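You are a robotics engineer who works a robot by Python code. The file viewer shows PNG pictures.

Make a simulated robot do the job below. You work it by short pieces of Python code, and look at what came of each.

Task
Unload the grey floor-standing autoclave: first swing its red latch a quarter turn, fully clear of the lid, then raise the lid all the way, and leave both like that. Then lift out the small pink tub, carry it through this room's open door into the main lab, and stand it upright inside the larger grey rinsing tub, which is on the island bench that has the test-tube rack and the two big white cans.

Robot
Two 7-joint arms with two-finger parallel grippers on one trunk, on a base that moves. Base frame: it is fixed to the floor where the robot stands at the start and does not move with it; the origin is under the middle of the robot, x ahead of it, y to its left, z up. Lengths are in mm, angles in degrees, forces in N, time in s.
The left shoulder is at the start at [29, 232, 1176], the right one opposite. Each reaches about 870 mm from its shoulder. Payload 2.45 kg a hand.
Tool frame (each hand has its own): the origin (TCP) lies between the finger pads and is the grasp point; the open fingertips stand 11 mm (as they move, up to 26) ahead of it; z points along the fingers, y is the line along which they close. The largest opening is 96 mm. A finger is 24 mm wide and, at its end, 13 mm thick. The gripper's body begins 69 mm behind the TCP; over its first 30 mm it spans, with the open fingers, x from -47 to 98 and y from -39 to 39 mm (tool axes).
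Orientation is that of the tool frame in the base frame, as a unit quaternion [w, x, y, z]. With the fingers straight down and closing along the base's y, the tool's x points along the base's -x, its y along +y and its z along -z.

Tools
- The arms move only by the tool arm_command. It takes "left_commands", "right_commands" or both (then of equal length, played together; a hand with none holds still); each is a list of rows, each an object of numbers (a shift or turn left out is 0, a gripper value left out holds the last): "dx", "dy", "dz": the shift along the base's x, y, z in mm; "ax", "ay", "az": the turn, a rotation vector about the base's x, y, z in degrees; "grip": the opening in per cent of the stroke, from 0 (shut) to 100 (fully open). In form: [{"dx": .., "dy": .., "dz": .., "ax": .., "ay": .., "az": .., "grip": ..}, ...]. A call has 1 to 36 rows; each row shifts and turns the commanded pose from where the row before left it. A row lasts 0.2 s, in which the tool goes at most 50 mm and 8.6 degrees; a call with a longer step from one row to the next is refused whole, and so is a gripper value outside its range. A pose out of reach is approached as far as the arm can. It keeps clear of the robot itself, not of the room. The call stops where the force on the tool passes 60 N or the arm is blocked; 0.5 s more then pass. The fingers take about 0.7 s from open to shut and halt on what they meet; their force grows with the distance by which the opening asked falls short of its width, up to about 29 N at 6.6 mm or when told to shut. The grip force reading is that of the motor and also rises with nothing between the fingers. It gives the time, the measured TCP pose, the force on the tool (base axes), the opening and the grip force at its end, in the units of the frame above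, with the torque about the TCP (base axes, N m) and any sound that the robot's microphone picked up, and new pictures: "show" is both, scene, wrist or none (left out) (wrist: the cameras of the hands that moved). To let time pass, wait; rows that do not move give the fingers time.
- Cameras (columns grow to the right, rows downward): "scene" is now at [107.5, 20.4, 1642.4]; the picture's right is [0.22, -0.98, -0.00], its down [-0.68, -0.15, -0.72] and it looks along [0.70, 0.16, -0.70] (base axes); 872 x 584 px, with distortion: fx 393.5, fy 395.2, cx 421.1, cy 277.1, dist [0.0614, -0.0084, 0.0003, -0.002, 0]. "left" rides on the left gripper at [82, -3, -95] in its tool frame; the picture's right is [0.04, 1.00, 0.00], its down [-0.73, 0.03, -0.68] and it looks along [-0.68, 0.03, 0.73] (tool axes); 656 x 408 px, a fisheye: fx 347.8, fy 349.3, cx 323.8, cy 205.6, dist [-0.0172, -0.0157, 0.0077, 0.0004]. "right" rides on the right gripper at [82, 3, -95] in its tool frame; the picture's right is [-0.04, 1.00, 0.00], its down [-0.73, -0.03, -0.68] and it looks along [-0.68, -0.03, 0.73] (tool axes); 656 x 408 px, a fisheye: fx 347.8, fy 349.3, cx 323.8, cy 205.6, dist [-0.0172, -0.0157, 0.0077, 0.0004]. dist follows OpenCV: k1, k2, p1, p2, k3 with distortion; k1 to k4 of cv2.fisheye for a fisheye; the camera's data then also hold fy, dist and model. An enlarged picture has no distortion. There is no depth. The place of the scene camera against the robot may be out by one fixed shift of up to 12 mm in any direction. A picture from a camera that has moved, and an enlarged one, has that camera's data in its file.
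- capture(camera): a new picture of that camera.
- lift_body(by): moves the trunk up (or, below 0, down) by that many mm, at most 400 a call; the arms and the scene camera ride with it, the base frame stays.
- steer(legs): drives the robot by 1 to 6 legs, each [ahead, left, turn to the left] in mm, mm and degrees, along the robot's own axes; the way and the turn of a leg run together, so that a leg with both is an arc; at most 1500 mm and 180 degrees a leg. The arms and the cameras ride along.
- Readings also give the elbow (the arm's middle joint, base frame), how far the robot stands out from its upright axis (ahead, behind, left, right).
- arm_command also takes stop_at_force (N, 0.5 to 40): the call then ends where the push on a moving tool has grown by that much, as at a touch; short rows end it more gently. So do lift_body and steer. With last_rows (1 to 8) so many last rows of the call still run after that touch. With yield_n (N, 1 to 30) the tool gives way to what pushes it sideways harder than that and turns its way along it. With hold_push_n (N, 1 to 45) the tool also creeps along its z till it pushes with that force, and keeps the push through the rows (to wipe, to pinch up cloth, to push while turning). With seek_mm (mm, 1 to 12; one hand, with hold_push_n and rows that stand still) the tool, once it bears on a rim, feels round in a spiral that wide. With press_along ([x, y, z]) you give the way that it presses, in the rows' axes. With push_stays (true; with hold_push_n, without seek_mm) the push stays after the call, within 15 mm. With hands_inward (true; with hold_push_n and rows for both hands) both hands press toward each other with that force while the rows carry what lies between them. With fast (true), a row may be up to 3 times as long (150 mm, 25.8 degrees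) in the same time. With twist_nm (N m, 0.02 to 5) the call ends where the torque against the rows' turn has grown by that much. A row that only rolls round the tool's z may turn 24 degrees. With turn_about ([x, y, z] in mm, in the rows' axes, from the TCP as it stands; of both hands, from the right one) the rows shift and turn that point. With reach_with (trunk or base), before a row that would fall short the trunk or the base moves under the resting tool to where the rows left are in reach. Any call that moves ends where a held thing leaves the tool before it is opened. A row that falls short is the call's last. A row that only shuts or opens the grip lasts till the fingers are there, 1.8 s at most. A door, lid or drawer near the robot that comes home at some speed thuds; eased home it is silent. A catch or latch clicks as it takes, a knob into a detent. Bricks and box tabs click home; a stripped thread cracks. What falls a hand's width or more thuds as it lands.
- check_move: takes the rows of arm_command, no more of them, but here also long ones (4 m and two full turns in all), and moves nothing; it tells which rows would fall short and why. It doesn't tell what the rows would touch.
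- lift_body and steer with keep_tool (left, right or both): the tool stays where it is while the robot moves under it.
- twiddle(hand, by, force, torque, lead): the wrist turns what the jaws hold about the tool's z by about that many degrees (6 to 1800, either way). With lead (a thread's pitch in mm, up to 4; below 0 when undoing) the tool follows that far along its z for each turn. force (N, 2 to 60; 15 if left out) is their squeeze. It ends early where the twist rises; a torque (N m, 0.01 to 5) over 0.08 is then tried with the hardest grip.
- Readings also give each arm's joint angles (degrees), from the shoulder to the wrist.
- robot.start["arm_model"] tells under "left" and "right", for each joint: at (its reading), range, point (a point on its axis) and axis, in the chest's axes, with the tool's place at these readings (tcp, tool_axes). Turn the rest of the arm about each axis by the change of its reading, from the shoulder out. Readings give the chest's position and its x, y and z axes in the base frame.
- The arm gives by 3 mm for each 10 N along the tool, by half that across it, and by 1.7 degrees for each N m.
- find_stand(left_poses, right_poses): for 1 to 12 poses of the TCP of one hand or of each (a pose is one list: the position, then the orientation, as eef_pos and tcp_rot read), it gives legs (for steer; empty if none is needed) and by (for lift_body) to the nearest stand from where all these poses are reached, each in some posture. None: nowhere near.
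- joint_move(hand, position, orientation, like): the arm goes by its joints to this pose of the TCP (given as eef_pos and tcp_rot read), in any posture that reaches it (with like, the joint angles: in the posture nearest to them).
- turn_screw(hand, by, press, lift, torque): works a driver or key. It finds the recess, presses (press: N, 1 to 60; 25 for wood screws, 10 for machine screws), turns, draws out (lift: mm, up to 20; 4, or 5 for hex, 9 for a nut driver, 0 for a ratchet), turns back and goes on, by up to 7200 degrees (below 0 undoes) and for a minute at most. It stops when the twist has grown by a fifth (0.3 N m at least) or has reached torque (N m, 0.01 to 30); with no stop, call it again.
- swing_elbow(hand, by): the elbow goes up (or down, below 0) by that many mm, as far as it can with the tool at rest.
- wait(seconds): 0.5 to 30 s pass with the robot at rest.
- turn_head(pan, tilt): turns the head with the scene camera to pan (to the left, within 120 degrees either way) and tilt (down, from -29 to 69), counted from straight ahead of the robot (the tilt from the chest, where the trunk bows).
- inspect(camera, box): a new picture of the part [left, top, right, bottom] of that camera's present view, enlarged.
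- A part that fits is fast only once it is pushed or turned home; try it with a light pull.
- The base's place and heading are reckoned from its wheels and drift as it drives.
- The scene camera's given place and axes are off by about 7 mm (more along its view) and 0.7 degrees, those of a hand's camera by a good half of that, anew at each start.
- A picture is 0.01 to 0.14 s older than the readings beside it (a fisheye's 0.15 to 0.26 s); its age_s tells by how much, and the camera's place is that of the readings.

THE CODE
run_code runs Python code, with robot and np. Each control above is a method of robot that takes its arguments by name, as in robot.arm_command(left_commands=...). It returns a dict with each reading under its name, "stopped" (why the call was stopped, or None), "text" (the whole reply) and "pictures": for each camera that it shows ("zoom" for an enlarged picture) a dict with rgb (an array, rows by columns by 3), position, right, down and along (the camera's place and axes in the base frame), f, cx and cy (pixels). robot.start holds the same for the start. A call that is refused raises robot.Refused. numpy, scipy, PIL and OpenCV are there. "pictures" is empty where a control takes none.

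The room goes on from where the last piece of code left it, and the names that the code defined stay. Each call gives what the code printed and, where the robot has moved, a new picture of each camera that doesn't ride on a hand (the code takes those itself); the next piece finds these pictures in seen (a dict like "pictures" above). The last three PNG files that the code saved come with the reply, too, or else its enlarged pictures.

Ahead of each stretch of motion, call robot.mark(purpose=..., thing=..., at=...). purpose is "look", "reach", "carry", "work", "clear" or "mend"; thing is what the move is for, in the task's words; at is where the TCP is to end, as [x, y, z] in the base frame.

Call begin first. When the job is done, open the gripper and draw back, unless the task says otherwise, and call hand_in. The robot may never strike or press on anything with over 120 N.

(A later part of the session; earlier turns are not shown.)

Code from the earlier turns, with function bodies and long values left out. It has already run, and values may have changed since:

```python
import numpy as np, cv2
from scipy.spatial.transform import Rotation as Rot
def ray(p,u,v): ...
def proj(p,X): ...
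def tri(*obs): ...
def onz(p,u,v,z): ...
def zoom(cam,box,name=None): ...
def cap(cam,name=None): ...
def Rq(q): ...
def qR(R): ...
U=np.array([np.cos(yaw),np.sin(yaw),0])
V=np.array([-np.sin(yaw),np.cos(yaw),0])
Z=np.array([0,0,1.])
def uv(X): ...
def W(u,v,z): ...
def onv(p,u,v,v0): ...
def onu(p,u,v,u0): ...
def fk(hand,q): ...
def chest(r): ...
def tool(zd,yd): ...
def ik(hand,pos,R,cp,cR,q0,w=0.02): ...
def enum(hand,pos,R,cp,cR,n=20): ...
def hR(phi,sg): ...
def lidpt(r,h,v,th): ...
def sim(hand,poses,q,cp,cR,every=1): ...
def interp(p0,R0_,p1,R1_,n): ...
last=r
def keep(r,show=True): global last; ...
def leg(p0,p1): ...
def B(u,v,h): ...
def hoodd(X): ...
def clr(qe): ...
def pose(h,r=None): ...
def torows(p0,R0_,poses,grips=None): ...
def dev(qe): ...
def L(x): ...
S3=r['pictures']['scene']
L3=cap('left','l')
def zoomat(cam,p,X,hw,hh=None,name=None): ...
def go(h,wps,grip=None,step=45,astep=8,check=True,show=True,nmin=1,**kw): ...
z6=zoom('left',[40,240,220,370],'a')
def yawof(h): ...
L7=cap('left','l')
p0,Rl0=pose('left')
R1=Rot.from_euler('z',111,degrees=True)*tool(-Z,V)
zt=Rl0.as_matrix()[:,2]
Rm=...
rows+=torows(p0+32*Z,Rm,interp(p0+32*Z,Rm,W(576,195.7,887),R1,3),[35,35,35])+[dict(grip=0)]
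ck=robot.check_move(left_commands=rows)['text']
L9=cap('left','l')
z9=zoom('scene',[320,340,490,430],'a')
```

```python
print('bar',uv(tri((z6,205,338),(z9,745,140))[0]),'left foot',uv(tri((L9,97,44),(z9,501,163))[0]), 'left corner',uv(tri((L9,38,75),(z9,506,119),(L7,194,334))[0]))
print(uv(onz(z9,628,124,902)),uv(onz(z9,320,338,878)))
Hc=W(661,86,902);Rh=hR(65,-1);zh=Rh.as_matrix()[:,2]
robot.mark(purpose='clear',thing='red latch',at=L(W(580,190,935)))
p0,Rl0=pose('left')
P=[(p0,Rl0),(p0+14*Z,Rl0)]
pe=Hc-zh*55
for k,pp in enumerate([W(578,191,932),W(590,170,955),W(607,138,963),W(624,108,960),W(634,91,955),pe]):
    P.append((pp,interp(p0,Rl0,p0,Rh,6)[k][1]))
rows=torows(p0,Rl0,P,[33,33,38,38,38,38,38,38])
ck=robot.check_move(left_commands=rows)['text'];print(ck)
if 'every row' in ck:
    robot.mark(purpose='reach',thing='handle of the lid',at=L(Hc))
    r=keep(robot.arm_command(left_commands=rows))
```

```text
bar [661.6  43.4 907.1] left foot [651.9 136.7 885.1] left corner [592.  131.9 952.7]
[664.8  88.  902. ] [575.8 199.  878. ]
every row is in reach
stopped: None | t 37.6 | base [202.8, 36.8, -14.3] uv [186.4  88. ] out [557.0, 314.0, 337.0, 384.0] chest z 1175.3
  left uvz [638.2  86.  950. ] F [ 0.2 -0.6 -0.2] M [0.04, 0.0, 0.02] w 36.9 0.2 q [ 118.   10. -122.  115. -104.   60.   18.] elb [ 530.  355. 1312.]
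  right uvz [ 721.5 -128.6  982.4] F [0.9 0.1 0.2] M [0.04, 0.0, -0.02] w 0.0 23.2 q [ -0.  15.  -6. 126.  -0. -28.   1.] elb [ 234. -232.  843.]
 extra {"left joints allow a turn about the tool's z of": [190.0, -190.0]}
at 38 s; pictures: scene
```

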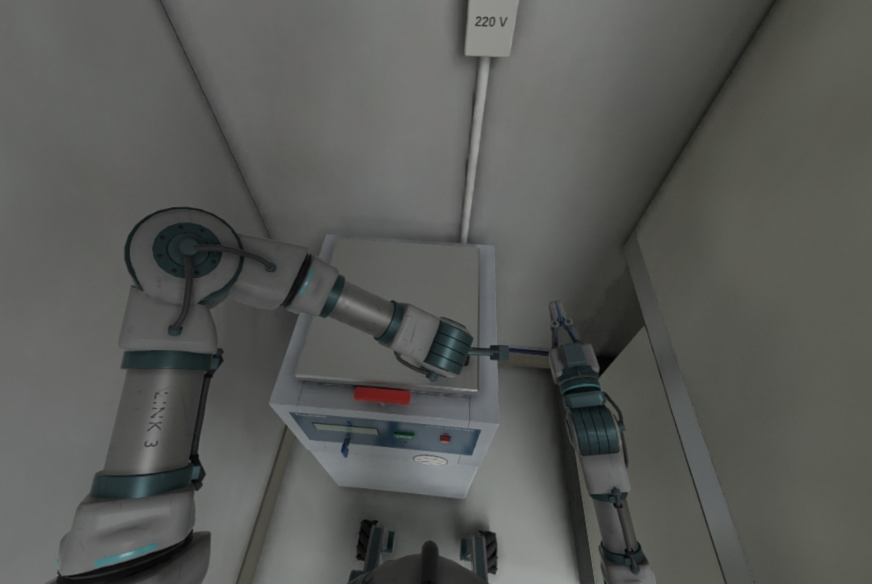

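```python
L10=cap('left','l');z10=zoom('left',[220,10,420,260],'a')
print(proj(L10,Hc),proj(L10,Hc+48*V),proj(L10,Hc-48*V))
```

```text
[326.3 120.8] [322.5 196.1] [331.3  23.7]
at 38 s; pictures: l.png, a.png
```

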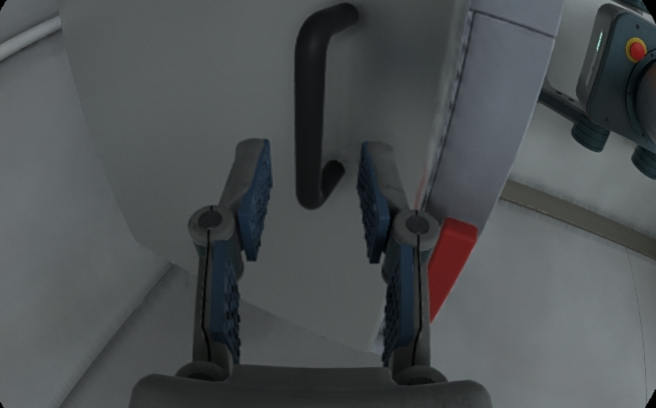

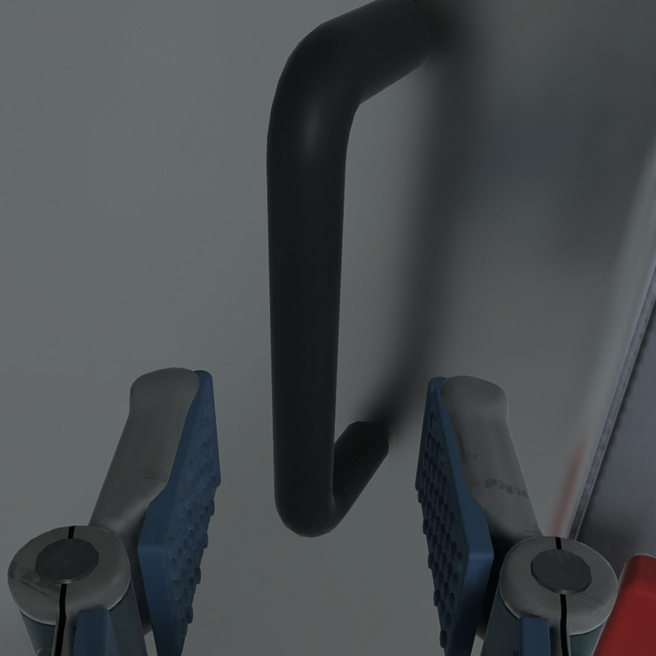

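```python
Hc=W(663.5,86,903);Pg=Hc-zh*3
p0,Rl0=pose('left')
robot.mark(purpose='reach',thing='handle of the lid',at=L(Pg))
rows=torows(p0,Rl0,[(p0+(Pg-p0)*k,Rh) for k in(.4,.75,.95,1)],[38,35,32,32])+[dict(grip=0)]
r=keep(robot.arm_command(left_commands=rows))
L11=cap('left','l')
```

```text
stopped: None | t 39.4 | base [202.8, 36.8, -14.3] uv [186.4  88. ] out [558.0, 314.0, 324.0, 384.0] chest z 1174.4
  left uvz [661.6  86.2 907.1] F [1.5 0.4 1. ] M [0.02, -0.06, -0.14] w 13.0 29.1 q [ 113.    8. -126.  109. -109.   57.   18.] elb [ 541.  344. 1280.]
  right uvz [ 721.6 -128.7  982.2] F [ 0.6 -0.6 -1. ] M [-0.02, 0.0, -0.04] w 0.0 23.5 q [ -0.  15.  -6. 126.  -0. -28.   1.] elb [ 237. -236.  846.]
 extra {"left joints allow a turn about the tool's z of": [200.0, -200.0]}
at 39 s; pictures: scene, l.png
```

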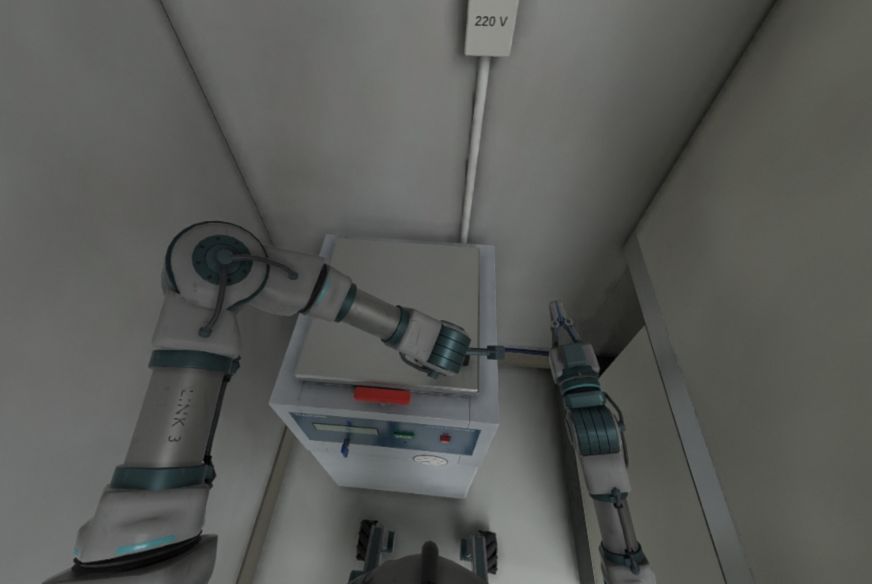

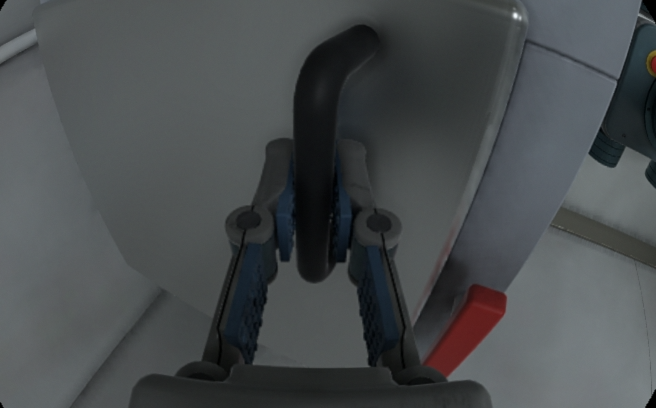

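```python
print('lid back',uv(onz(S3,479,246,862)),uv(onz(L3,195,142,862)),uv(onz(L3,368,145,862)),'body back',uv(onz(L3,183,148,841)),uv(onz(L3,380,153,841)))
pg,Rg=pose('left');bar0=pg+Rg.as_matrix()[:,2]*4
Hn=W(990,86,852)
def rotV(a): return Rot.from_rotvec(V*np.radians(a))
def lp(th,Hn,k=0.3):
    R=rotV(th*k)*Rg;return (Hn+rotV(th).apply(bar0-Hn)-R.as_matrix()[:,2]*4,R)
print(robot.check_move(left_commands=torows(pg,Rg,[lp(t,Hn) for t in range(3,61,3)]))['text'])
robot.mark(purpose='work',thing='lid of the autoclave',at=L(lp(48,Hn)[0]))
r=keep(robot.arm_command(left_commands=torows(pg,Rg,[lp(t,Hn) for t in (0.7,2,4,6.5,9.5,12.5,15.5,18.5,21)])))
print(uv(lp(21,Hn)[0]))
L12=cap('left','l')
```

```text
lid back [999.3  11.8 862. ] [994.3  -3.6 862. ] [989.7 387.3 862. ] body back [1024.7  -47.   841. ] [1022.9  422.   841. ]
left hand would fall short: row 19, 20 (row 19: the arm is stretched; short by 15.0 mm and 1.0 degrees; no clear posture reaches the last pose from here; it does with the base 100.0 mm ahead and 0.0 to the left; it does with the tool turned by [-8.0, -29.0, 0.0] degrees about the base axes; with reach_with the robot looks for a place from which the rows are in reach)
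stopped: None | t 41.6 | base [202.7, 36.9, -14.3] uv [186.2  88.1] out [557.0, 314.0, 342.0, 384.0] chest z 1174.9
  left uvz [ 694.5   84.9 1020.7] F [-14.1  -2.  -13.6] M [0.11, 0.19, -0.16] w 13.0 28.2 q [ 121.   12. -116.   99.  -83.   64.   -8.] elb [ 522.  368. 1323.]
  right uvz [ 720.1 -129.8  983. ] F [-0.2  0.9 -0.7] M [0.01, 0.01, 0.01] w 0.0 23.6 q [ -0.  15.  -6. 126.  -0. -28.   1.] elb [ 234. -231.  841.]
 extra {"left joints allow a turn about the tool's z of": [160.0, -180.0]}
[ 702.2   86.2 1020.9]
at 42 s; pictures: scene, l.png
```

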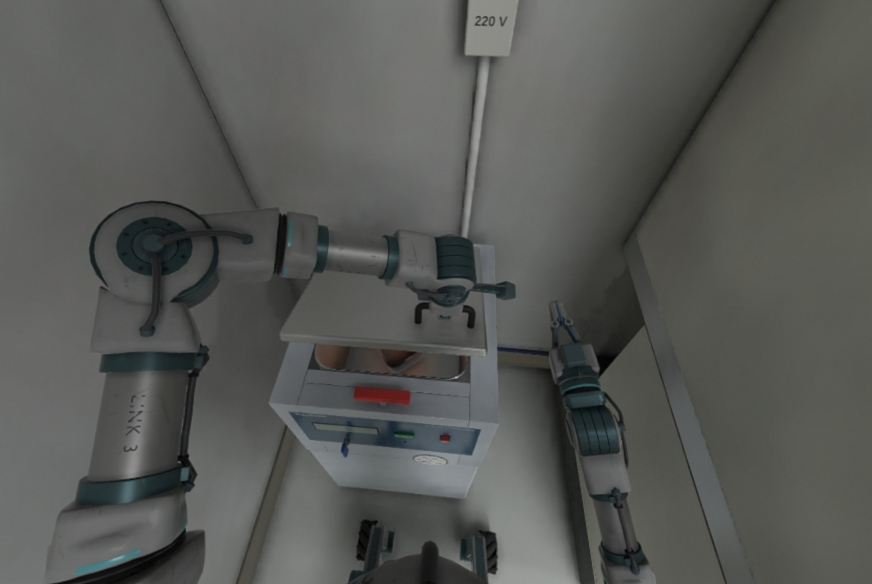

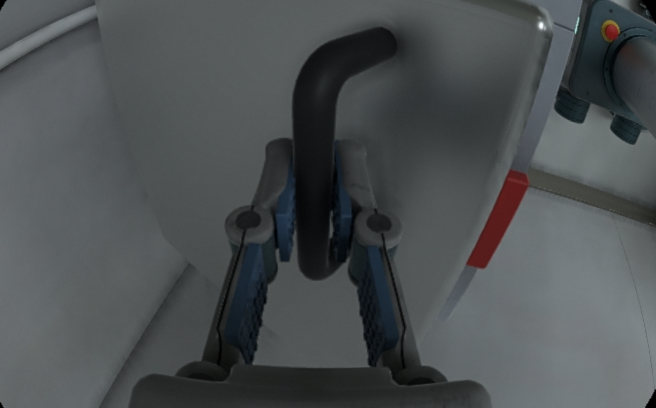

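```python
pc,Rc=lp(21,Hn)
Hn2=W(996,86,866)
P=[lp(t,Hn2,0.3) for t in (23,25.5,28.5,31.5,34.5,37.5,40.5,43.5,46,48,49.5)]
rows=torows(pc,Rc,P);print(uv(P[0][0]),uv(P[-1][0]))
ck=robot.check_move(left_commands=rows)['text'];print(ck)
if 'every row' in ck:
    r=keep(robot.arm_command(left_commands=rows));pc,Rc=P[-1]
    L13=cap('left','l');R13=cap('right','r')
```

```text
[ 703.2   86.2 1034.3] [ 807.7   86.2 1147.2]
every row is in reach
stopped: None | t 44.3 | base [202.8, 36.8, -14.3] uv [186.4  88. ] out [644.0, 314.0, 293.0, 384.0] chest z 1174.9
  left uvz [ 803.1   85.1 1148.7] F [-12.7  -1.  -10.9] M [-0.08, 0.22, -0.3] w 13.0 29.4 q [ 118.    0. -107.   50.  -67.   88.  -44.] elb [ 529.  295. 1317.]
  right uvz [ 720.4 -129.8  982.8] F [ 0.4 -0.6 -0.5] M [-0.02, -0.01, 0.01] w 0.0 23.3 q [ -0.  15.  -6. 126.  -1. -28.   1.] elb [ 234. -231.  841.]
 extra {"left joints allow a turn about the tool's z of": [130.0, -230.0]}
at 44 s; pictures: scene, l.png, r.png
```

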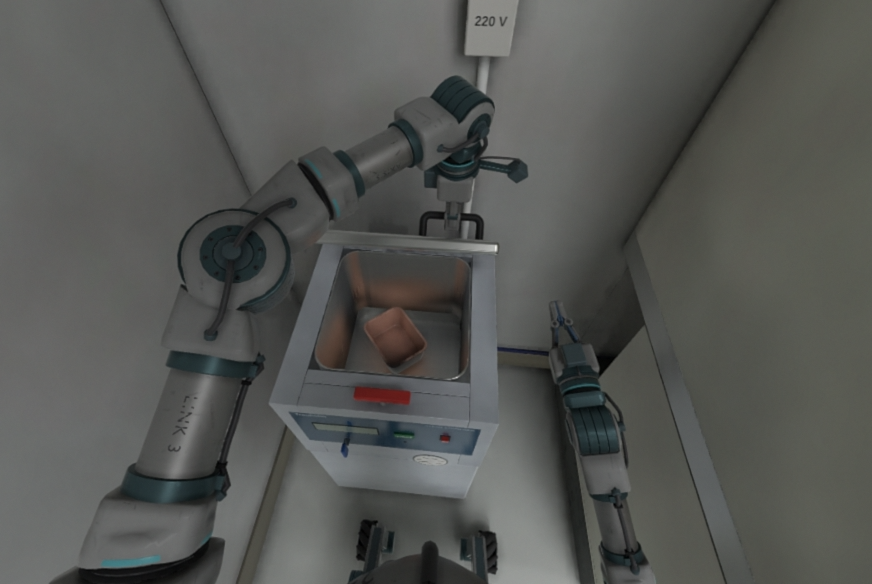

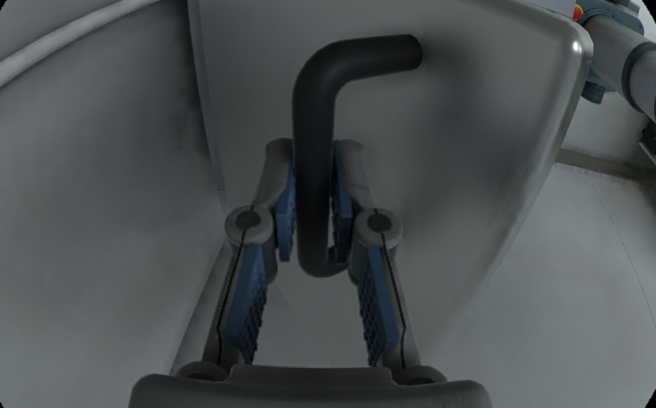

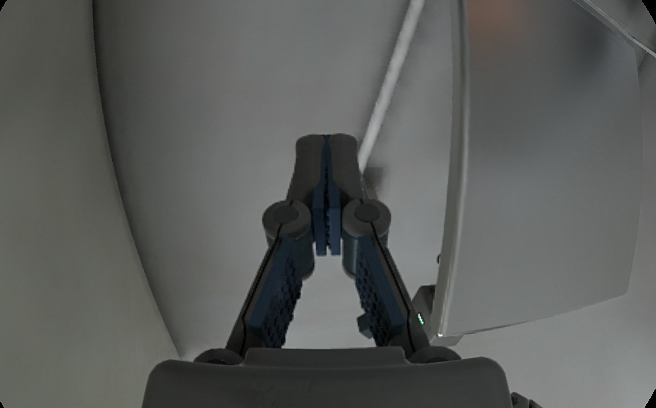

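```python
S13=cap('scene');zt13=zoom('scene',[305,240,485,390],'a')
HU,HZ=996,866
print('lid FR underside',uv(tri((S13,495,253),(R13,445,333))[0]),uv(lidpt(389,-24,12,48.8)))
def RP(up,yw=15):
    return Rot.from_euler('z',yw,degrees=True)*rotV(-up)*tool(U,V)
def rp(th,gap=0,r_=335):
    R=RP(12-(th-49)*0.2);M=R.as_matrix()
    return (lidpt(r_,-24-gap,75,th)-25*M[:,2]+10*M[:,0],R)
robot.mark(purpose='reach',thing='lid of the autoclave',at=L(rp(48.8,4)[0]))
r=go('right',[(rp(48.8,25)[0],rp(48.8)[1],6),(*rp(48.8,5),2)])
R14=cap('right','r')
```

```text
lid FR underside [ 725.1   16.1 1142.6] [ 721.7   12.  1142.9]
stopped: None | t 46.4 | base [202.7, 36.8, -14.3] uv [186.3  88. ] out [644.0, 313.0, 294.0, 300.0] chest z 1173.9
  left uvz [ 804.6   84.8 1148.6] F [-11.7  -2.9  -9.6] M [-0.08, 0.16, -0.32] w 13.0 28.8 q [ 118.    0. -107.   50.  -67.   88.  -44.] elb [ 526.  297. 1316.]
  right uvz [ 732.4   70.5 1085.2] F [-0.7  0.3  0.1] M [0.0, -0.01, 0.01] w 0.0 23.5 q [ 11. -13. -22. 121. -14. -31.   2.] elb [294. -56. 848.]
 extra {"right joints allow a turn about the tool's z of": [20.0, -320.0]}
at 46 s; pictures: scene, a.png, r.png
```

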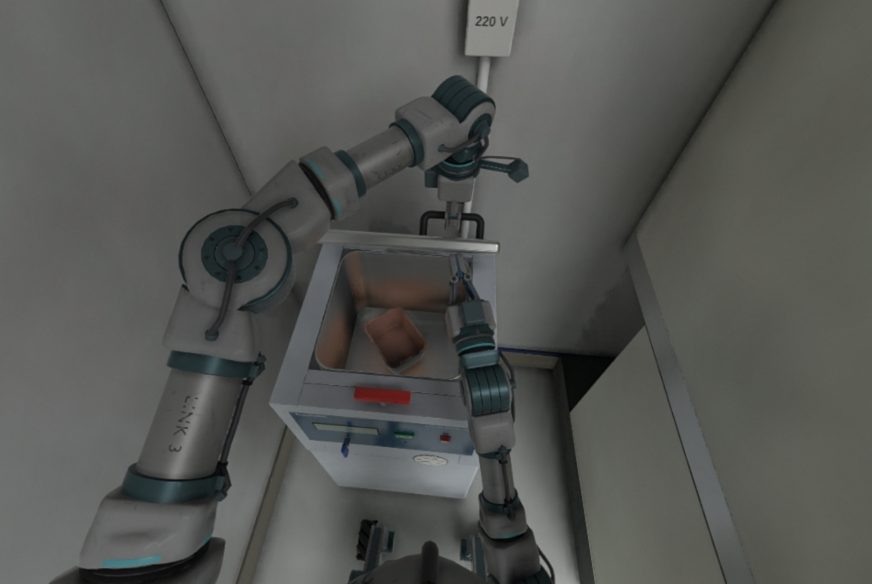

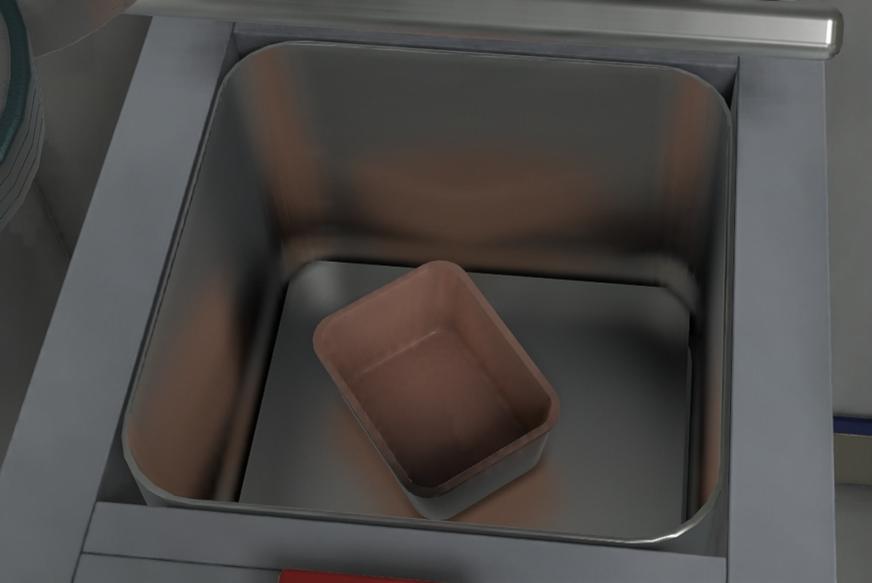

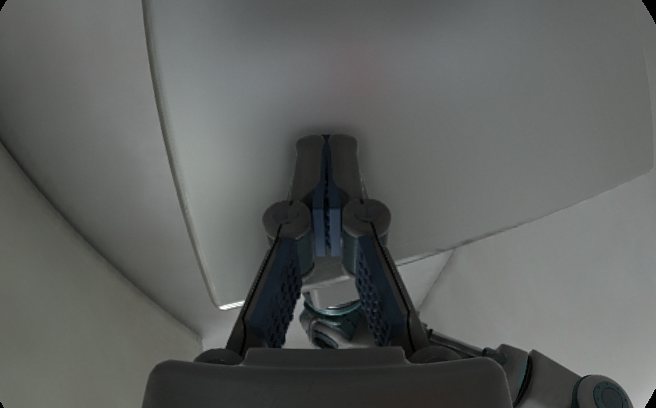

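```python
print('rim',[uv(onz(zt13,*px,838)).round() for px in[(480,52),(168,270),(726,300),(400,520)]])
for u_ in(950,960,970): print('floor',onu(zt13,490,275,u_))
for z_ in(640,660,680): print(z_,[uv(onz(zt13,*px,z_)).round() for px in[(490,275),(265,390),(688,420)]])
for z_ in(700,730,760):
    C=[uv(onz(zt13,*px,z_)) for px in[(307,334),(451,253),(567,413),(419,504)]]
    print(z_,np.round(C),[round(np.linalg.norm(C[i]-C[i-1])) for i in range(4)],[round(np.degrees(np.arctan2(*(C[i]-C[i-1])[1::-1])),1) for i in range(4)],np.mean(C,0))
```

```text
rim [array([976., 201., 838.]), array([782., 369., 838.]), array([793.,  30., 838.]), array([635., 204., 838.])]
floor [950.  196.9 601.1]
floor [960.  198.5 585.6]
floor [970.  200.1 570. ]
640 [array([925., 193., 640.]), array([811., 343., 640.]), array([817.,  38., 640.])]
660 [array([912., 191., 660.]), array([801., 338., 660.]), array([806.,  40., 660.])]
680 [array([899., 189., 680.]), array([790., 333., 680.]), array([795.,  41., 680.])]
700 [[826. 308. 700.]
 [902. 217. 700.]
 [782. 123. 700.]
 [707. 212. 700.]] [152, 119, 153, 116] [np.float64(39.0), np.float64(-49.8), np.float64(-141.9), np.float64(129.8)] [804.4 215.1 700. ]
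730 [[808. 301. 730.]
 [883. 213. 730.]
 [766. 122. 730.]
 [694. 208. 730.]] [147, 115, 148, 113] [np.float64(39.0), np.float64(-49.8), np.float64(-141.9), np.float64(129.8)] [787.7 211.2 730. ]
760 [[791. 294. 760.]
 [863. 209. 760.]
 [750. 121. 760.]
 [680. 205. 760.]] [142, 111, 143, 109] [np.float64(39.0), np.float64(-49.8), np.float64(-141.9), np.float64(129.8)] [771.1 207.2 760. ]
at 46 s; pictures: none, as the robot has not moved
```

```python
def Rz(a): return Rot.from_euler('z',a,degrees=True)
p0,Rl0=pose('left');zt=Rl0.as_matrix()[:,2]
Rw=Rz(39)*tool(-Z,V);pw=W(670,255,1250)
robot.mark(purpose='clear',thing='handle of the lid',at=L(pw))
pe=p0+W(-1,0,0)
P=[(pe,Rl0),(pe,Rl0),(pe-15*zt,Rl0),(pe-45*zt,Rl0)]
for k,pp in enumerate([W(782,92,1228),W(760,112,1250),W(735,145,1258),W(710,182,1258),W(690,217,1255),W(676,243,1252),pw]):
    P.append((pp,interp(p0,Rl0,p0,Rw,7)[k][1]))
rows=torows(pc,Rc,P,[None,26,26,26,34]+[42]*6);rows[1]=dict(grip=26)
ck=robot.check_move(left_commands=rows)['text'];print(ck)
if 'every row' in ck: r=keep(robot.arm_command(left_commands=rows))
```

```text
every row is in reach
stopped: None | t 49.8 | base [202.8, 36.8, -14.3] uv [186.4  88. ] out [573.0, 313.0, 460.0, 297.0] chest z 1174.4
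  left uvz [ 671.2  255.6 1250.8] F [ 0.1 -0.4  0.3] M [0.01, 0.01, 0.04] w 40.5 0.0 q [130.  31. -97.  82. -60. 106. -88.] elb [ 462.  476. 1358.]
  right uvz [ 731.6   71.2 1085.1] F [-0.9  0.5 -1. ] M [0.0, -0.01, -0.02] w 0.0 23.5 q [ 11. -13. -22. 122. -14. -31.   2.] elb [294. -56. 848.]
 extra {"left joints allow a turn about the tool's z of": [80.0, -280.0]}
at 50 s; pictures: scene
```

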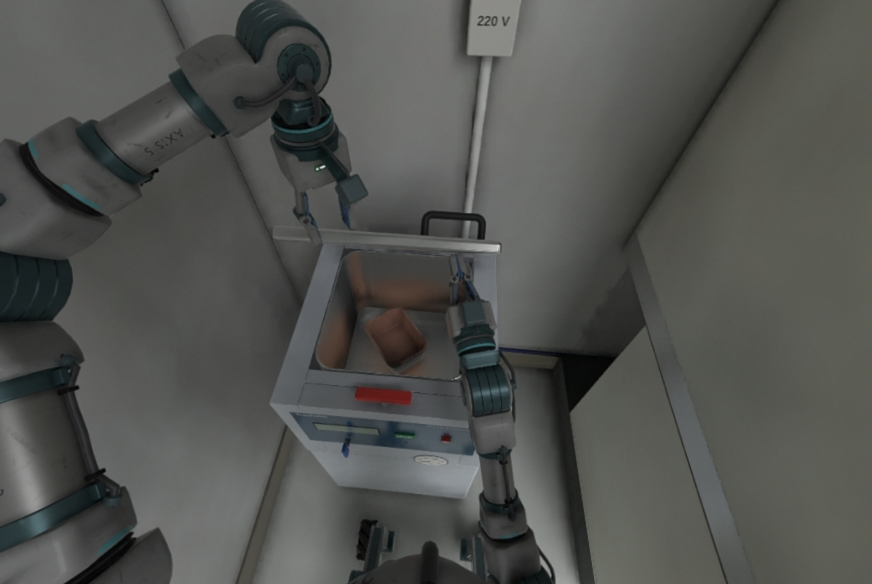

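```python
robot.mark(purpose='work',thing='lid of the autoclave',at=L(rp(95)[0]))
p0,Rr0=pose('right')
P=[rp(t) for t in(49,50.5,53,56,59,62,65,68,70.5,72)]
P2=[rp(t) for t in np.arange(73.5,106,1.5)]
print(robot.check_move(right_commands=torows(p0,Rr0,P+P2))['text'])
r=keep(robot.arm_command(right_commands=torows(p0,Rr0,P)))
if r['stopped'] is None and np.linalg.norm(r['right_force'])<24:
    r=keep(robot.arm_command(right_commands=torows(*P[-1],P2),stop_at_force=12))
def lidang():
    p,R=pose('right');M=R.as_matrix();cc=uv(p+25*M[:,2]-10*M[:,0]);return np.degrees(np.arctan2(cc[2]-HZ,HU-cc[0]))+np.degrees(np.arctan2(24,335))
print(lidang())
```

```text
every row is in reach
stopped: None | t 52.2 | base [202.7, 36.8, -14.3] uv [186.3  88. ] out [683.0, 313.0, 460.0, 297.0] chest z 1175.4
  left uvz [ 670.5  254.9 1251.6] F [-0.5  0.7  0.1] M [0.0, 0.02, 0.0] w 40.5 0.0 q [130.  31. -98.  82. -60. 106. -88.] elb [ 462.  476. 1358.]
  right uvz [ 842.    71.  1162.3] F [-12.9  -0.3  -4.4] M [0.0, -0.07, -0.02] w 0.0 23.0 q [ 36. -12. -17. 104.  -9. -42.   7.] elb [429. -64. 913.]
 extra {"right joints allow a turn about the tool's z of": [20.0, -320.0]}
stopped: stopped in row 10 (right hand): the force on the tool changed by as much as was asked; the commanded pose now lies on the row's line, as far along as the tool got | t 56.1 | base [202.9, 36.8, -14.3] uv [186.5  88.1] out [755.0, 313.0, 460.0, 297.0] chest z 1174.3
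  left uvz [ 670.6  254.1 1250.7] F [-0.   0.5  0.4] M [-0.02, 0.0, 0.0] w 40.5 0.1 q [130.  32. -97.  82. -60. 106. -88.] elb [ 462.  476. 1358.]
  right uvz [ 915.8   69.9 1183.9] F [-3.5 -1.2 -2.2] M [0.02, -0.03, 0.02] w 0.0 23.1 q [ 49. -11. -14.  88.  -5. -40.   7.] elb [483. -70. 966.]
 extra {"right joints allow a turn about the tool's z of": [30.0, -320.0], 'stopped in row 10 (right hand)': "the force on the tool changed by as much as was asked; the commanded pose now lies on the row's line, as far along as the tool got"}
84.3059548141811
at 56 s; pictures: scene
```

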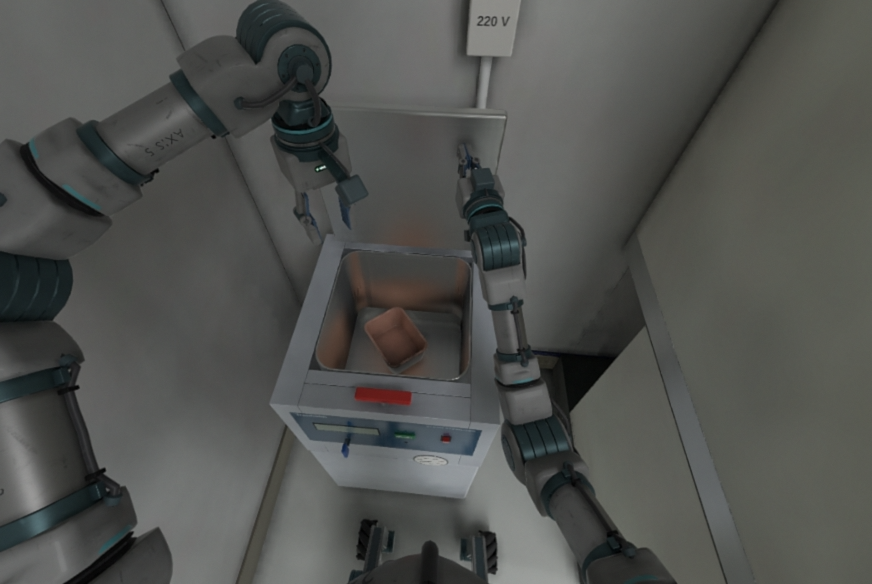

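```python
Sb=cap('scene');zb0=zoom('scene',[430,90,530,160])
p0,Rr0=pose('right')
P2=[rp(t) for t in np.arange(85.3,106,1.0)]
r=keep(robot.arm_command(right_commands=torows(p0,Rr0,P2),stop_at_force=20));print(lidang())
zb1=zoom('scene',[430,90,530,160])
```

```text
stopped: stopped in row 3 (right hand): the force on the tool changed by as much as was asked; the commanded pose now lies on the row's line, as far along as the tool got | t 57.3 | base [202.9, 36.8, -14.3] uv [186.5  88.1] out [755.0, 313.0, 460.0, 297.0] chest z 1176.2
  left uvz [ 671.   254.1 1249.1] F [ 0.1 -0.2 -0.1] M [0.01, -0.01, -0.04] w 40.5 0.1 q [130.  32. -97.  82. -60. 106. -88.] elb [ 462.  476. 1358.]
  right uvz [ 915.8   69.6 1184. ] F [-7.3 -2.1 -0.4] M [0.03, -0.12, -0.06] w 0.0 23.6 q [ 49. -11. -14.  88.  -5. -41.   6.] elb [485. -70. 968.]
 extra {"right joints allow a turn about the tool's z of": [30.0, -320.0], 'stopped in row 3 (right hand)': "the force on the tool changed by as much as was asked; the commanded pose now lies on the row's line, as far along as the tool got"}
84.30844981394326
at 57 s; pictures: scene, 115_zoom.png, 117_zoom.png
```

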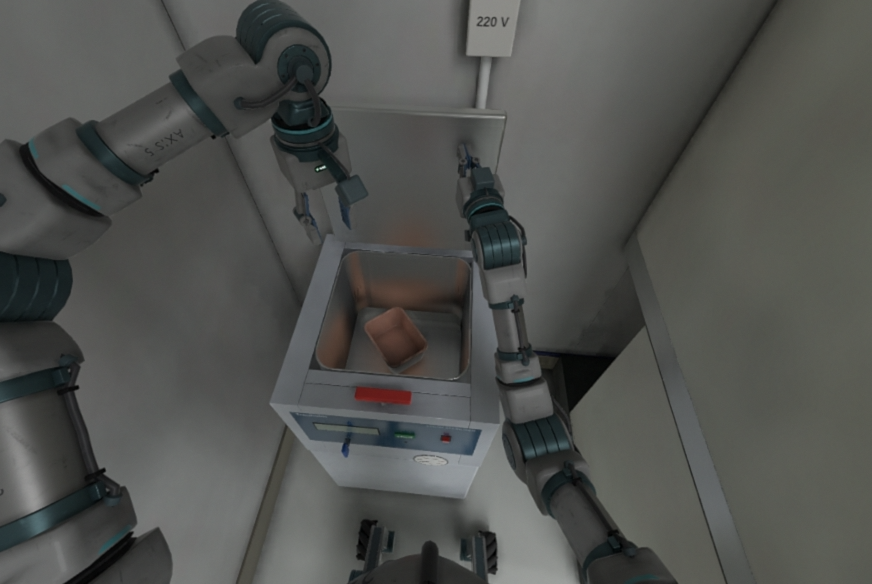

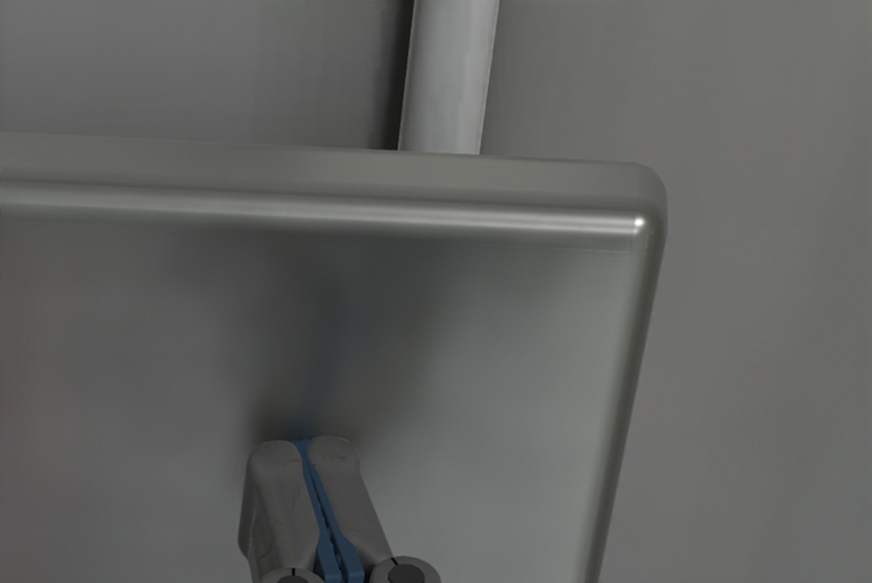

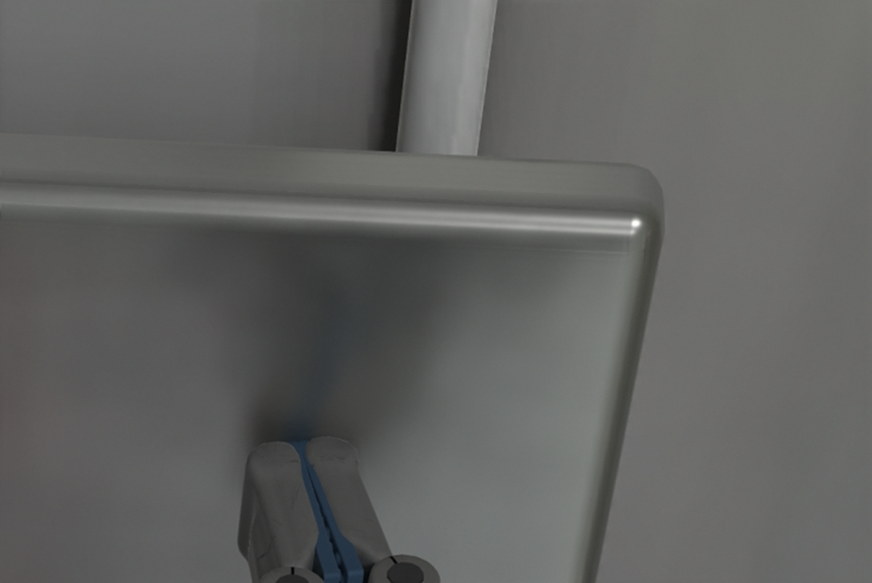

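```python
robot.mark(purpose='clear',thing='lid of the autoclave',at=L(W(690,-115,1050)))
p0,Rr0=pose('right')
r=go('right',[(p0-25*U,Rr0),(W(690,-115,1050),RP(10,6),8)])
S15=cap('scene');zs15=zoom('scene',[345,295,450,380],'a');L15=cap('left','l');zl15=zoomat('left',L15,W(824,220,660),60,55,'b')
```

```text
stopped: None | t 60.1 | base [202.7, 36.8, -14.3] uv [186.3  88. ] out [537.0, 313.0, 459.0, 325.0] chest z 1174.5
  left uvz [ 671.1  253.5 1250.1] F [ 0.1  0.  -0.6] M [0.0, 0.02, -0.01] w 40.5 0.1 q [130.  31. -98.  82. -60. 106. -88.] elb [ 462.  476. 1358.]
  right uvz [ 692.  -115.4 1048.7] F [-0.1  0.7 -0.1] M [0.01, 0.0, 0.01] w 0.0 23.5 q [ -1.   7.  -5. 135.  -1. -31.   8.] elb [ 233. -187.  832.]
 extra {"right joints allow a turn about the tool's z of": [80.0, -270.0]}
at 60 s; pictures: scene, a.png, l.png, b.png
```

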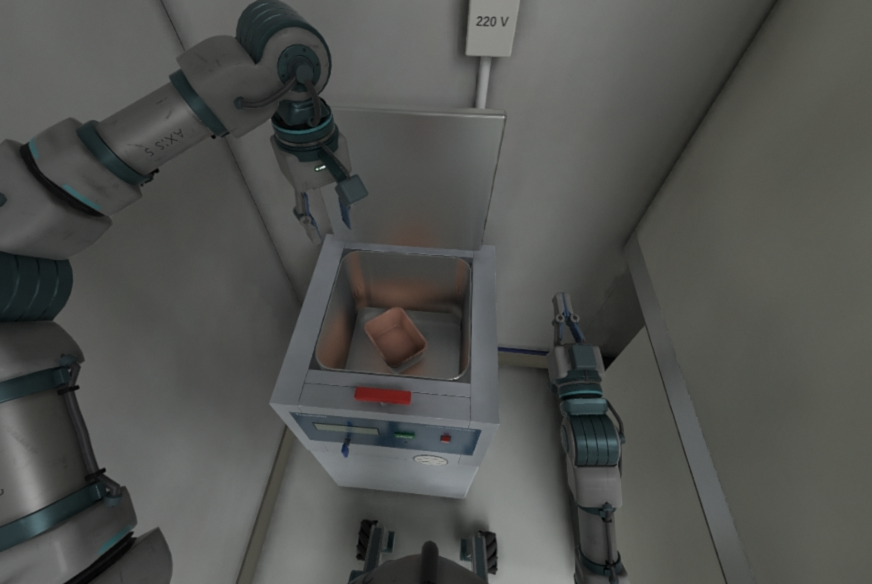

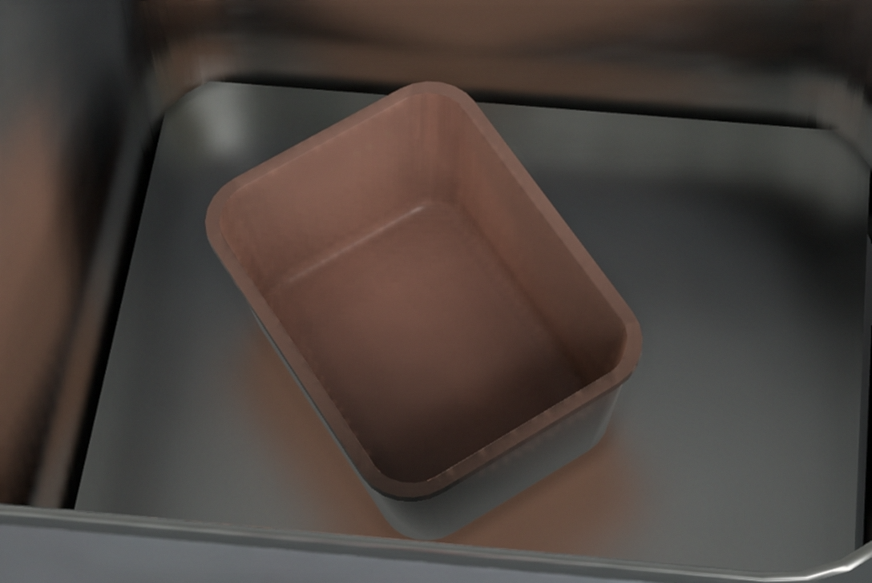

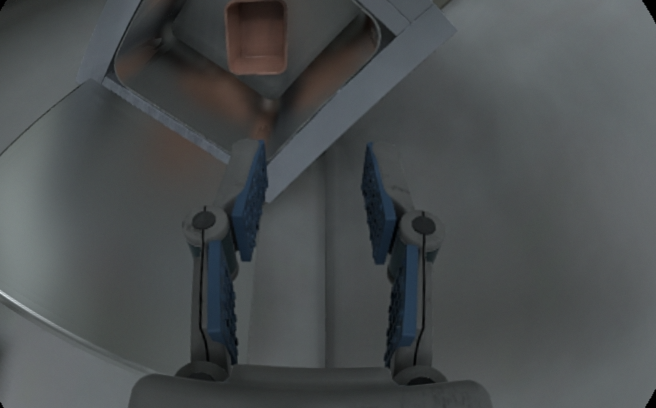

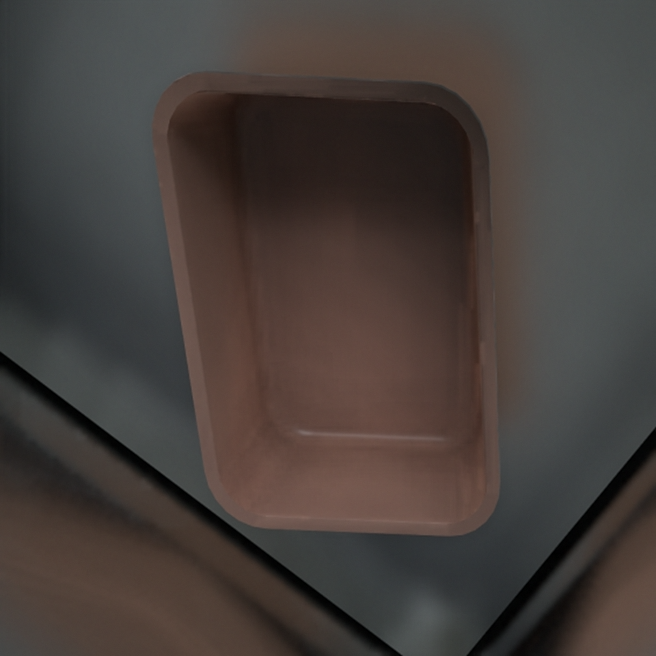

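```python
C=[]
for o in[[(zs15,214,215),(zl15,482,517)],[(zs15,434,89),(zl15,226,509)],[(zs15,634,352),(zl15,171,94)],[(zs15,405,490),(zl15,467,110)]]:
    X,e=tri(*o);C.append(X);print(uv(X),e)
print('floor far right',uv(tri((zs15,430,205),(zl15,285,430))[0]))
gm=(C[0]+C[3])/2;print(uv(gm))
cp,cR=chest(last)
for dz in(-60,-100,-140):
    print(dz,);sim('left',interp(pw+dz*Z,Rw,W(785,262,900),Rw,4)+interp(W(785,262,900),Rw,W(785,262,650),Rw,4),last['left_joint angles'],cp+dz*Z,cR,4)
```

```text
[870.5 314.3 622. ] [3.5 3.5]
[933.2 225.3 641.6] [6. 6.]
[810.9 129.5 647.4] [3.8 3.8]
[744.6 214.6 640.2] [2.2 2.2]
floor far right [916.  228.9 571.3]
[807.5 264.5 631.1]
-60
   [ 699.  257. 1118.] [ 123.   32. -101.   84.  -65.   99.  -90.] e 0.0 mg 16 elb [ 481.  482. 1264.]
   [785. 262. 838.] [  96.   25. -110.   70.  -80.   74.  -99.] e 0.0 mg 37 elb [ 537.  444. 1126.]
   [785. 262. 650.] [  77.   15. -113.   48.  -84.   60. -108.] e 0.0 mg 34 elb [ 538.  389. 1012.]
-100
   [ 699.  257. 1088.] [ 124.   32. -100.   83.  -65.  100.  -90.] e 0.0 mg 15 elb [ 481.  479. 1229.]
   [785. 262. 838.] [ 100.   26. -109.   71.  -78.   78.  -99.] e 0.0 mg 37 elb [ 535.  448. 1106.]
   [785. 262. 650.] [  82.   19. -113.   56.  -84.   63. -104.] e 0.0 mg 34 elb [ 541.  408. 1000.]
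-140
   [ 699.  257. 1058.] [ 124.   31. -100.   82.  -64.  101.  -91.] e 0.0 mg 14 elb [ 480.  476. 1193.]
   [785. 262. 838.] [ 103.   26. -108.   71.  -77.   81.  -99.] e 0.0 mg 34 elb [ 531.  450. 1086.]
   [785. 262. 650.] [  86.   21. -112.   61.  -83.   65. -102.] e 0.0 mg 35 elb [542. 422. 985.]
at 60 s; pictures: none, as the robot has not moved
```

```python
robot.mark(purpose='reach',thing='small pink tub',at=L(W(800,265,635)))
r=keep(robot.lift_body(by=-120))
r=go('left',[(W(770,260,990),Rw),(W(795,262,900),Rw),(W(798,262,810),Rw,3)])
```

```text
stopped: None | t 62.1 | base [202.9, 36.8, -14.3] uv [186.5  88.1] out [534.0, 313.0, 471.0, 323.0] chest z 1054.3
  left uvz [ 671.   253.7 1131.5] F [-0.8 -0.4  0.2] M [-0.01, -0.02, -0.02] w 40.5 0.1 q [125.  33. -79.  88. -67. 115. -80.] elb [ 504.  489. 1195.]
  right uvz [ 691.2 -116.7  930. ] F [-0.2  0.7 -0.2] M [-0.01, -0.03, 0.02] w 0.0 24.2 q [  2.   6.  -4. 139.  -1. -32.   7.] elb [ 231. -181.  710.]
stopped: None | t 65.3 | base [202.8, 36.8, -14.3] uv [186.4  88. ] out [665.0, 313.0, 449.0, 323.0] chest z 1056.6
  left uvz [799.5 263.7 810.2] F [1.3 0.7 0.9] M [-0.02, 0.01, -0.01] w 40.5 0.0 q [ 102.   29. -102.   75.  -85.   81.  -96.] elb [ 551.  463. 1068.]
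  right uvz [ 691.2 -114.9  927.3] F [0.5 0.4 0.2] M [-0.01, 0.01, 0.03] w 0.0 23.5 q [  2.   6.  -4. 139.  -1. -31.   7.] elb [ 232. -184.  715.]
 extra {"left joints allow a turn about the tool's z of": [70.0, -270.0]}
at 65 s; pictures: scene
```

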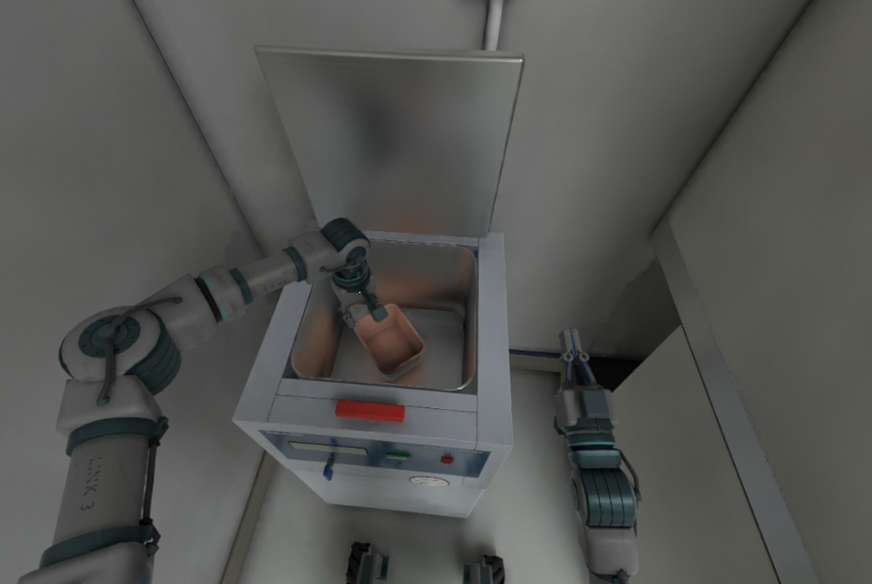

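```python
L16=cap('left','l');zl16=zoom('left',[150,0,370,170],'a')
```

```text
at 65 s; pictures: l.png, a.png
```

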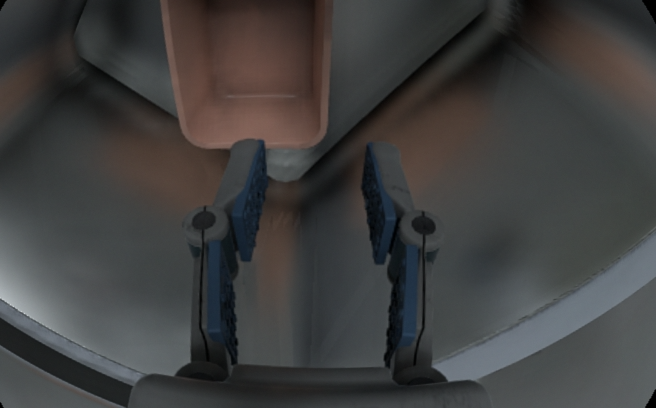

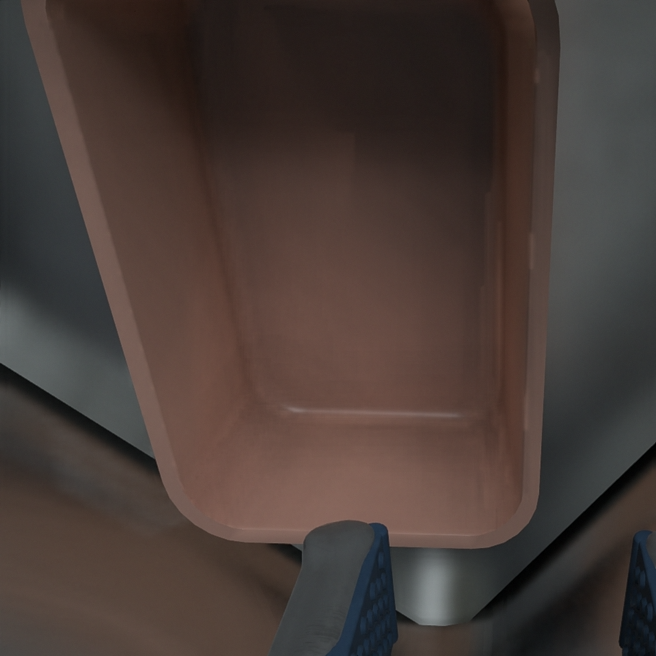

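```python
A_=Rz(39).apply(U);B_=Rz(39).apply(V);pT=pose('left')[0]
def ab(X): return np.array([(X-pT)@A_,(X-pT)@B_]).round(1)
for z_ in(625,635,645,655):
    l1,r1=ab(onz(zl15,494,300,z_)),ab(onz(zl15,176,300,z_));l2,r2=ab(onz(zl16,549,280,z_)),ab(onz(zl16,104,280,z_))
    print(z_,'w15',round(l1[1]-r1[1],1),'w16',round(l2[1]-r2[1],1),'near wall outer',l1,l2,'inner',ab(onz(zl16,528,280,z_)),ab(onz(zl16,559,50,z_)),ab(onz(zl16,539,490,z_)),'far end',ab(onz(zl15,360,533,z_)),ab(onz(zl16,430,548,z_)),'near end',ab(onz(zl15,320,77,z_)))
for k,o in {'fl':[(zl15,298,432),(zl16,291,409)],'fr':[(zl15,445,439),(zl16,462,415)],'floorcorner':[(zl15,402,655),(zl16,420,625)],'floorcorner2':[(zl15,468,655),(zl16,470,622)]}.items():
    X,e=tri(*o);print(k,ab(X),X[2],e)
print('floor edge near wall',ab(onz(zl16,492,250,572)),ab(onz(zl16,228,250,572)))
print('finger mid bias',ab(onz(L16,315.5,143,pT[2]-20)))
```

```text
625 w15 132.7 w16 141.9 near wall outer [-5.4  0.6] [1.8 6.2] inner [ 2.  -0.5] [-56.6   5.9] [76.8  6.3] far end [ 94.  -64.6] [104.6 -36.4] near end [-80.2 -63.2]
635 w15 130.8 w16 136.8 near wall outer [-7.9  1.5] [-1.2  5.9] inner [-1.  -0.5] [-57.5   5.6] [71.1  6. ] far end [ 90.1 -62.8] [ 97.9 -35.1] near end [-81.7 -61.4]
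645 w15 129.0 w16 131.7 near wall outer [-10.5   2.5] [-4.2  5.6] inner [-4.  -0.6] [-58.4   5.3] [65.4  5.7] far end [ 86.2 -60.9] [ 91.2 -33.9] near end [-83.2 -59.5]
655 w15 127.2 w16 126.6 near wall outer [-13.    3.5] [-7.2  5.3] inner [-7.  -0.7] [-59.3   5. ] [59.7  5.4] far end [ 82.3 -59.1] [ 84.5 -32.7] near end [-84.7 -57.7]
fl [ 61.2 -92.9] 595.1064791781483 [1.5 1.5]
fr [ 56.1 -24.4] 608.404537719221 [0.9 0.9]
floorcorner [160.7 -49.2] 606.1190397782093 [3.9 3.9]
floorcorner2 [164.5 -22. ] 596.718864359887 [0.7 0.7]
floor edge near wall [  8.  -13.9] [  11.7 -111.7]
finger mid bias [-9.1 -3. ]
at 65 s; pictures: none, as the robot has not moved
```

```python
tl=np.radians(6)
Rt=tool(-Z*np.cos(tl)-B_*np.sin(tl),B_);zt=Rt.as_matrix()[:,2]
Pt=pT-2*A_+5.5*B_;Pt[2]=652;print(uv(Pt))
robot.mark(purpose='reach',thing='small pink tub',at=L(Pt))
r=go('left',[(Pt-60*zt,Rt,4)],grip=38)
```

```text
[794.5 266.7 652. ]
stopped: None | t 66.6 | base [202.8, 36.8, -14.3] uv [186.4  88. ] out [647.0, 313.0, 468.0, 323.0] chest z 1056.6
  left uvz [788.3 271.  710.3] F [-0.3 -0.4  0.5] M [0.0, -0.01, 0.0] w 36.7 0.1 q [  93.   32. -103.   78.  -91.   67.  -95.] elb [ 540.  485. 1014.]
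  right uvz [ 691.3 -114.8  927.5] F [-0.3  0.2  0.1] M [0.0, -0.02, 0.03] w 0.0 23.0 q [  2.   6.  -4. 139.  -1. -31.   7.] elb [ 232. -184.  715.]
 extra {"left joints allow a turn about the tool's z of": [70.0, -260.0]}
at 67 s; pictures: scene
```

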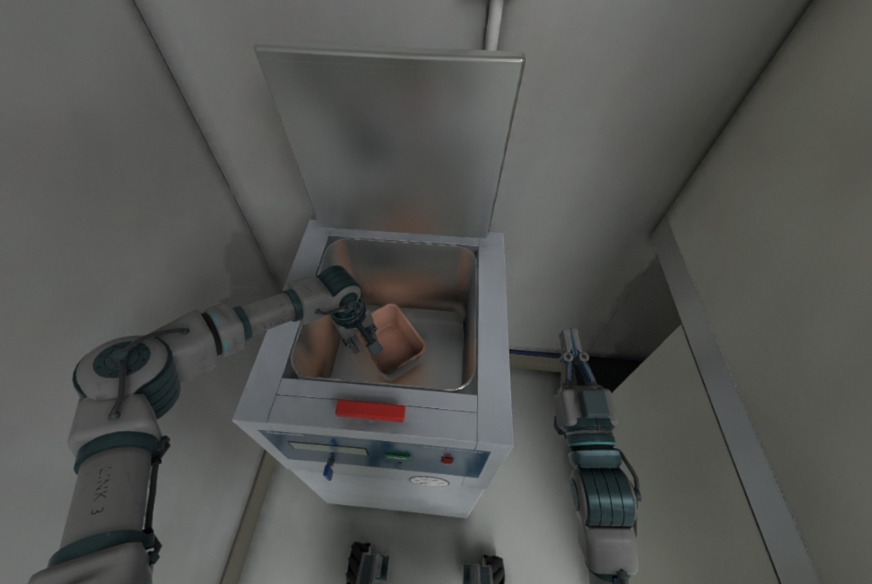

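```python
L17=cap('left','l');zl17=zoom('left',[110,0,400,260],'a');print(proj(L17,Pt-3.5*B_),proj(L17,Pt-3.5*B_+87*A_),proj(L17,Pt-3.5*B_-124*B_))
zs17=zoom('scene',[260,230,480,400],'b')
```

```text
[315.4 118.9] [311.7 237.1] [112.  113.4]
at 67 s; pictures: l.png, a.png, b.png
```

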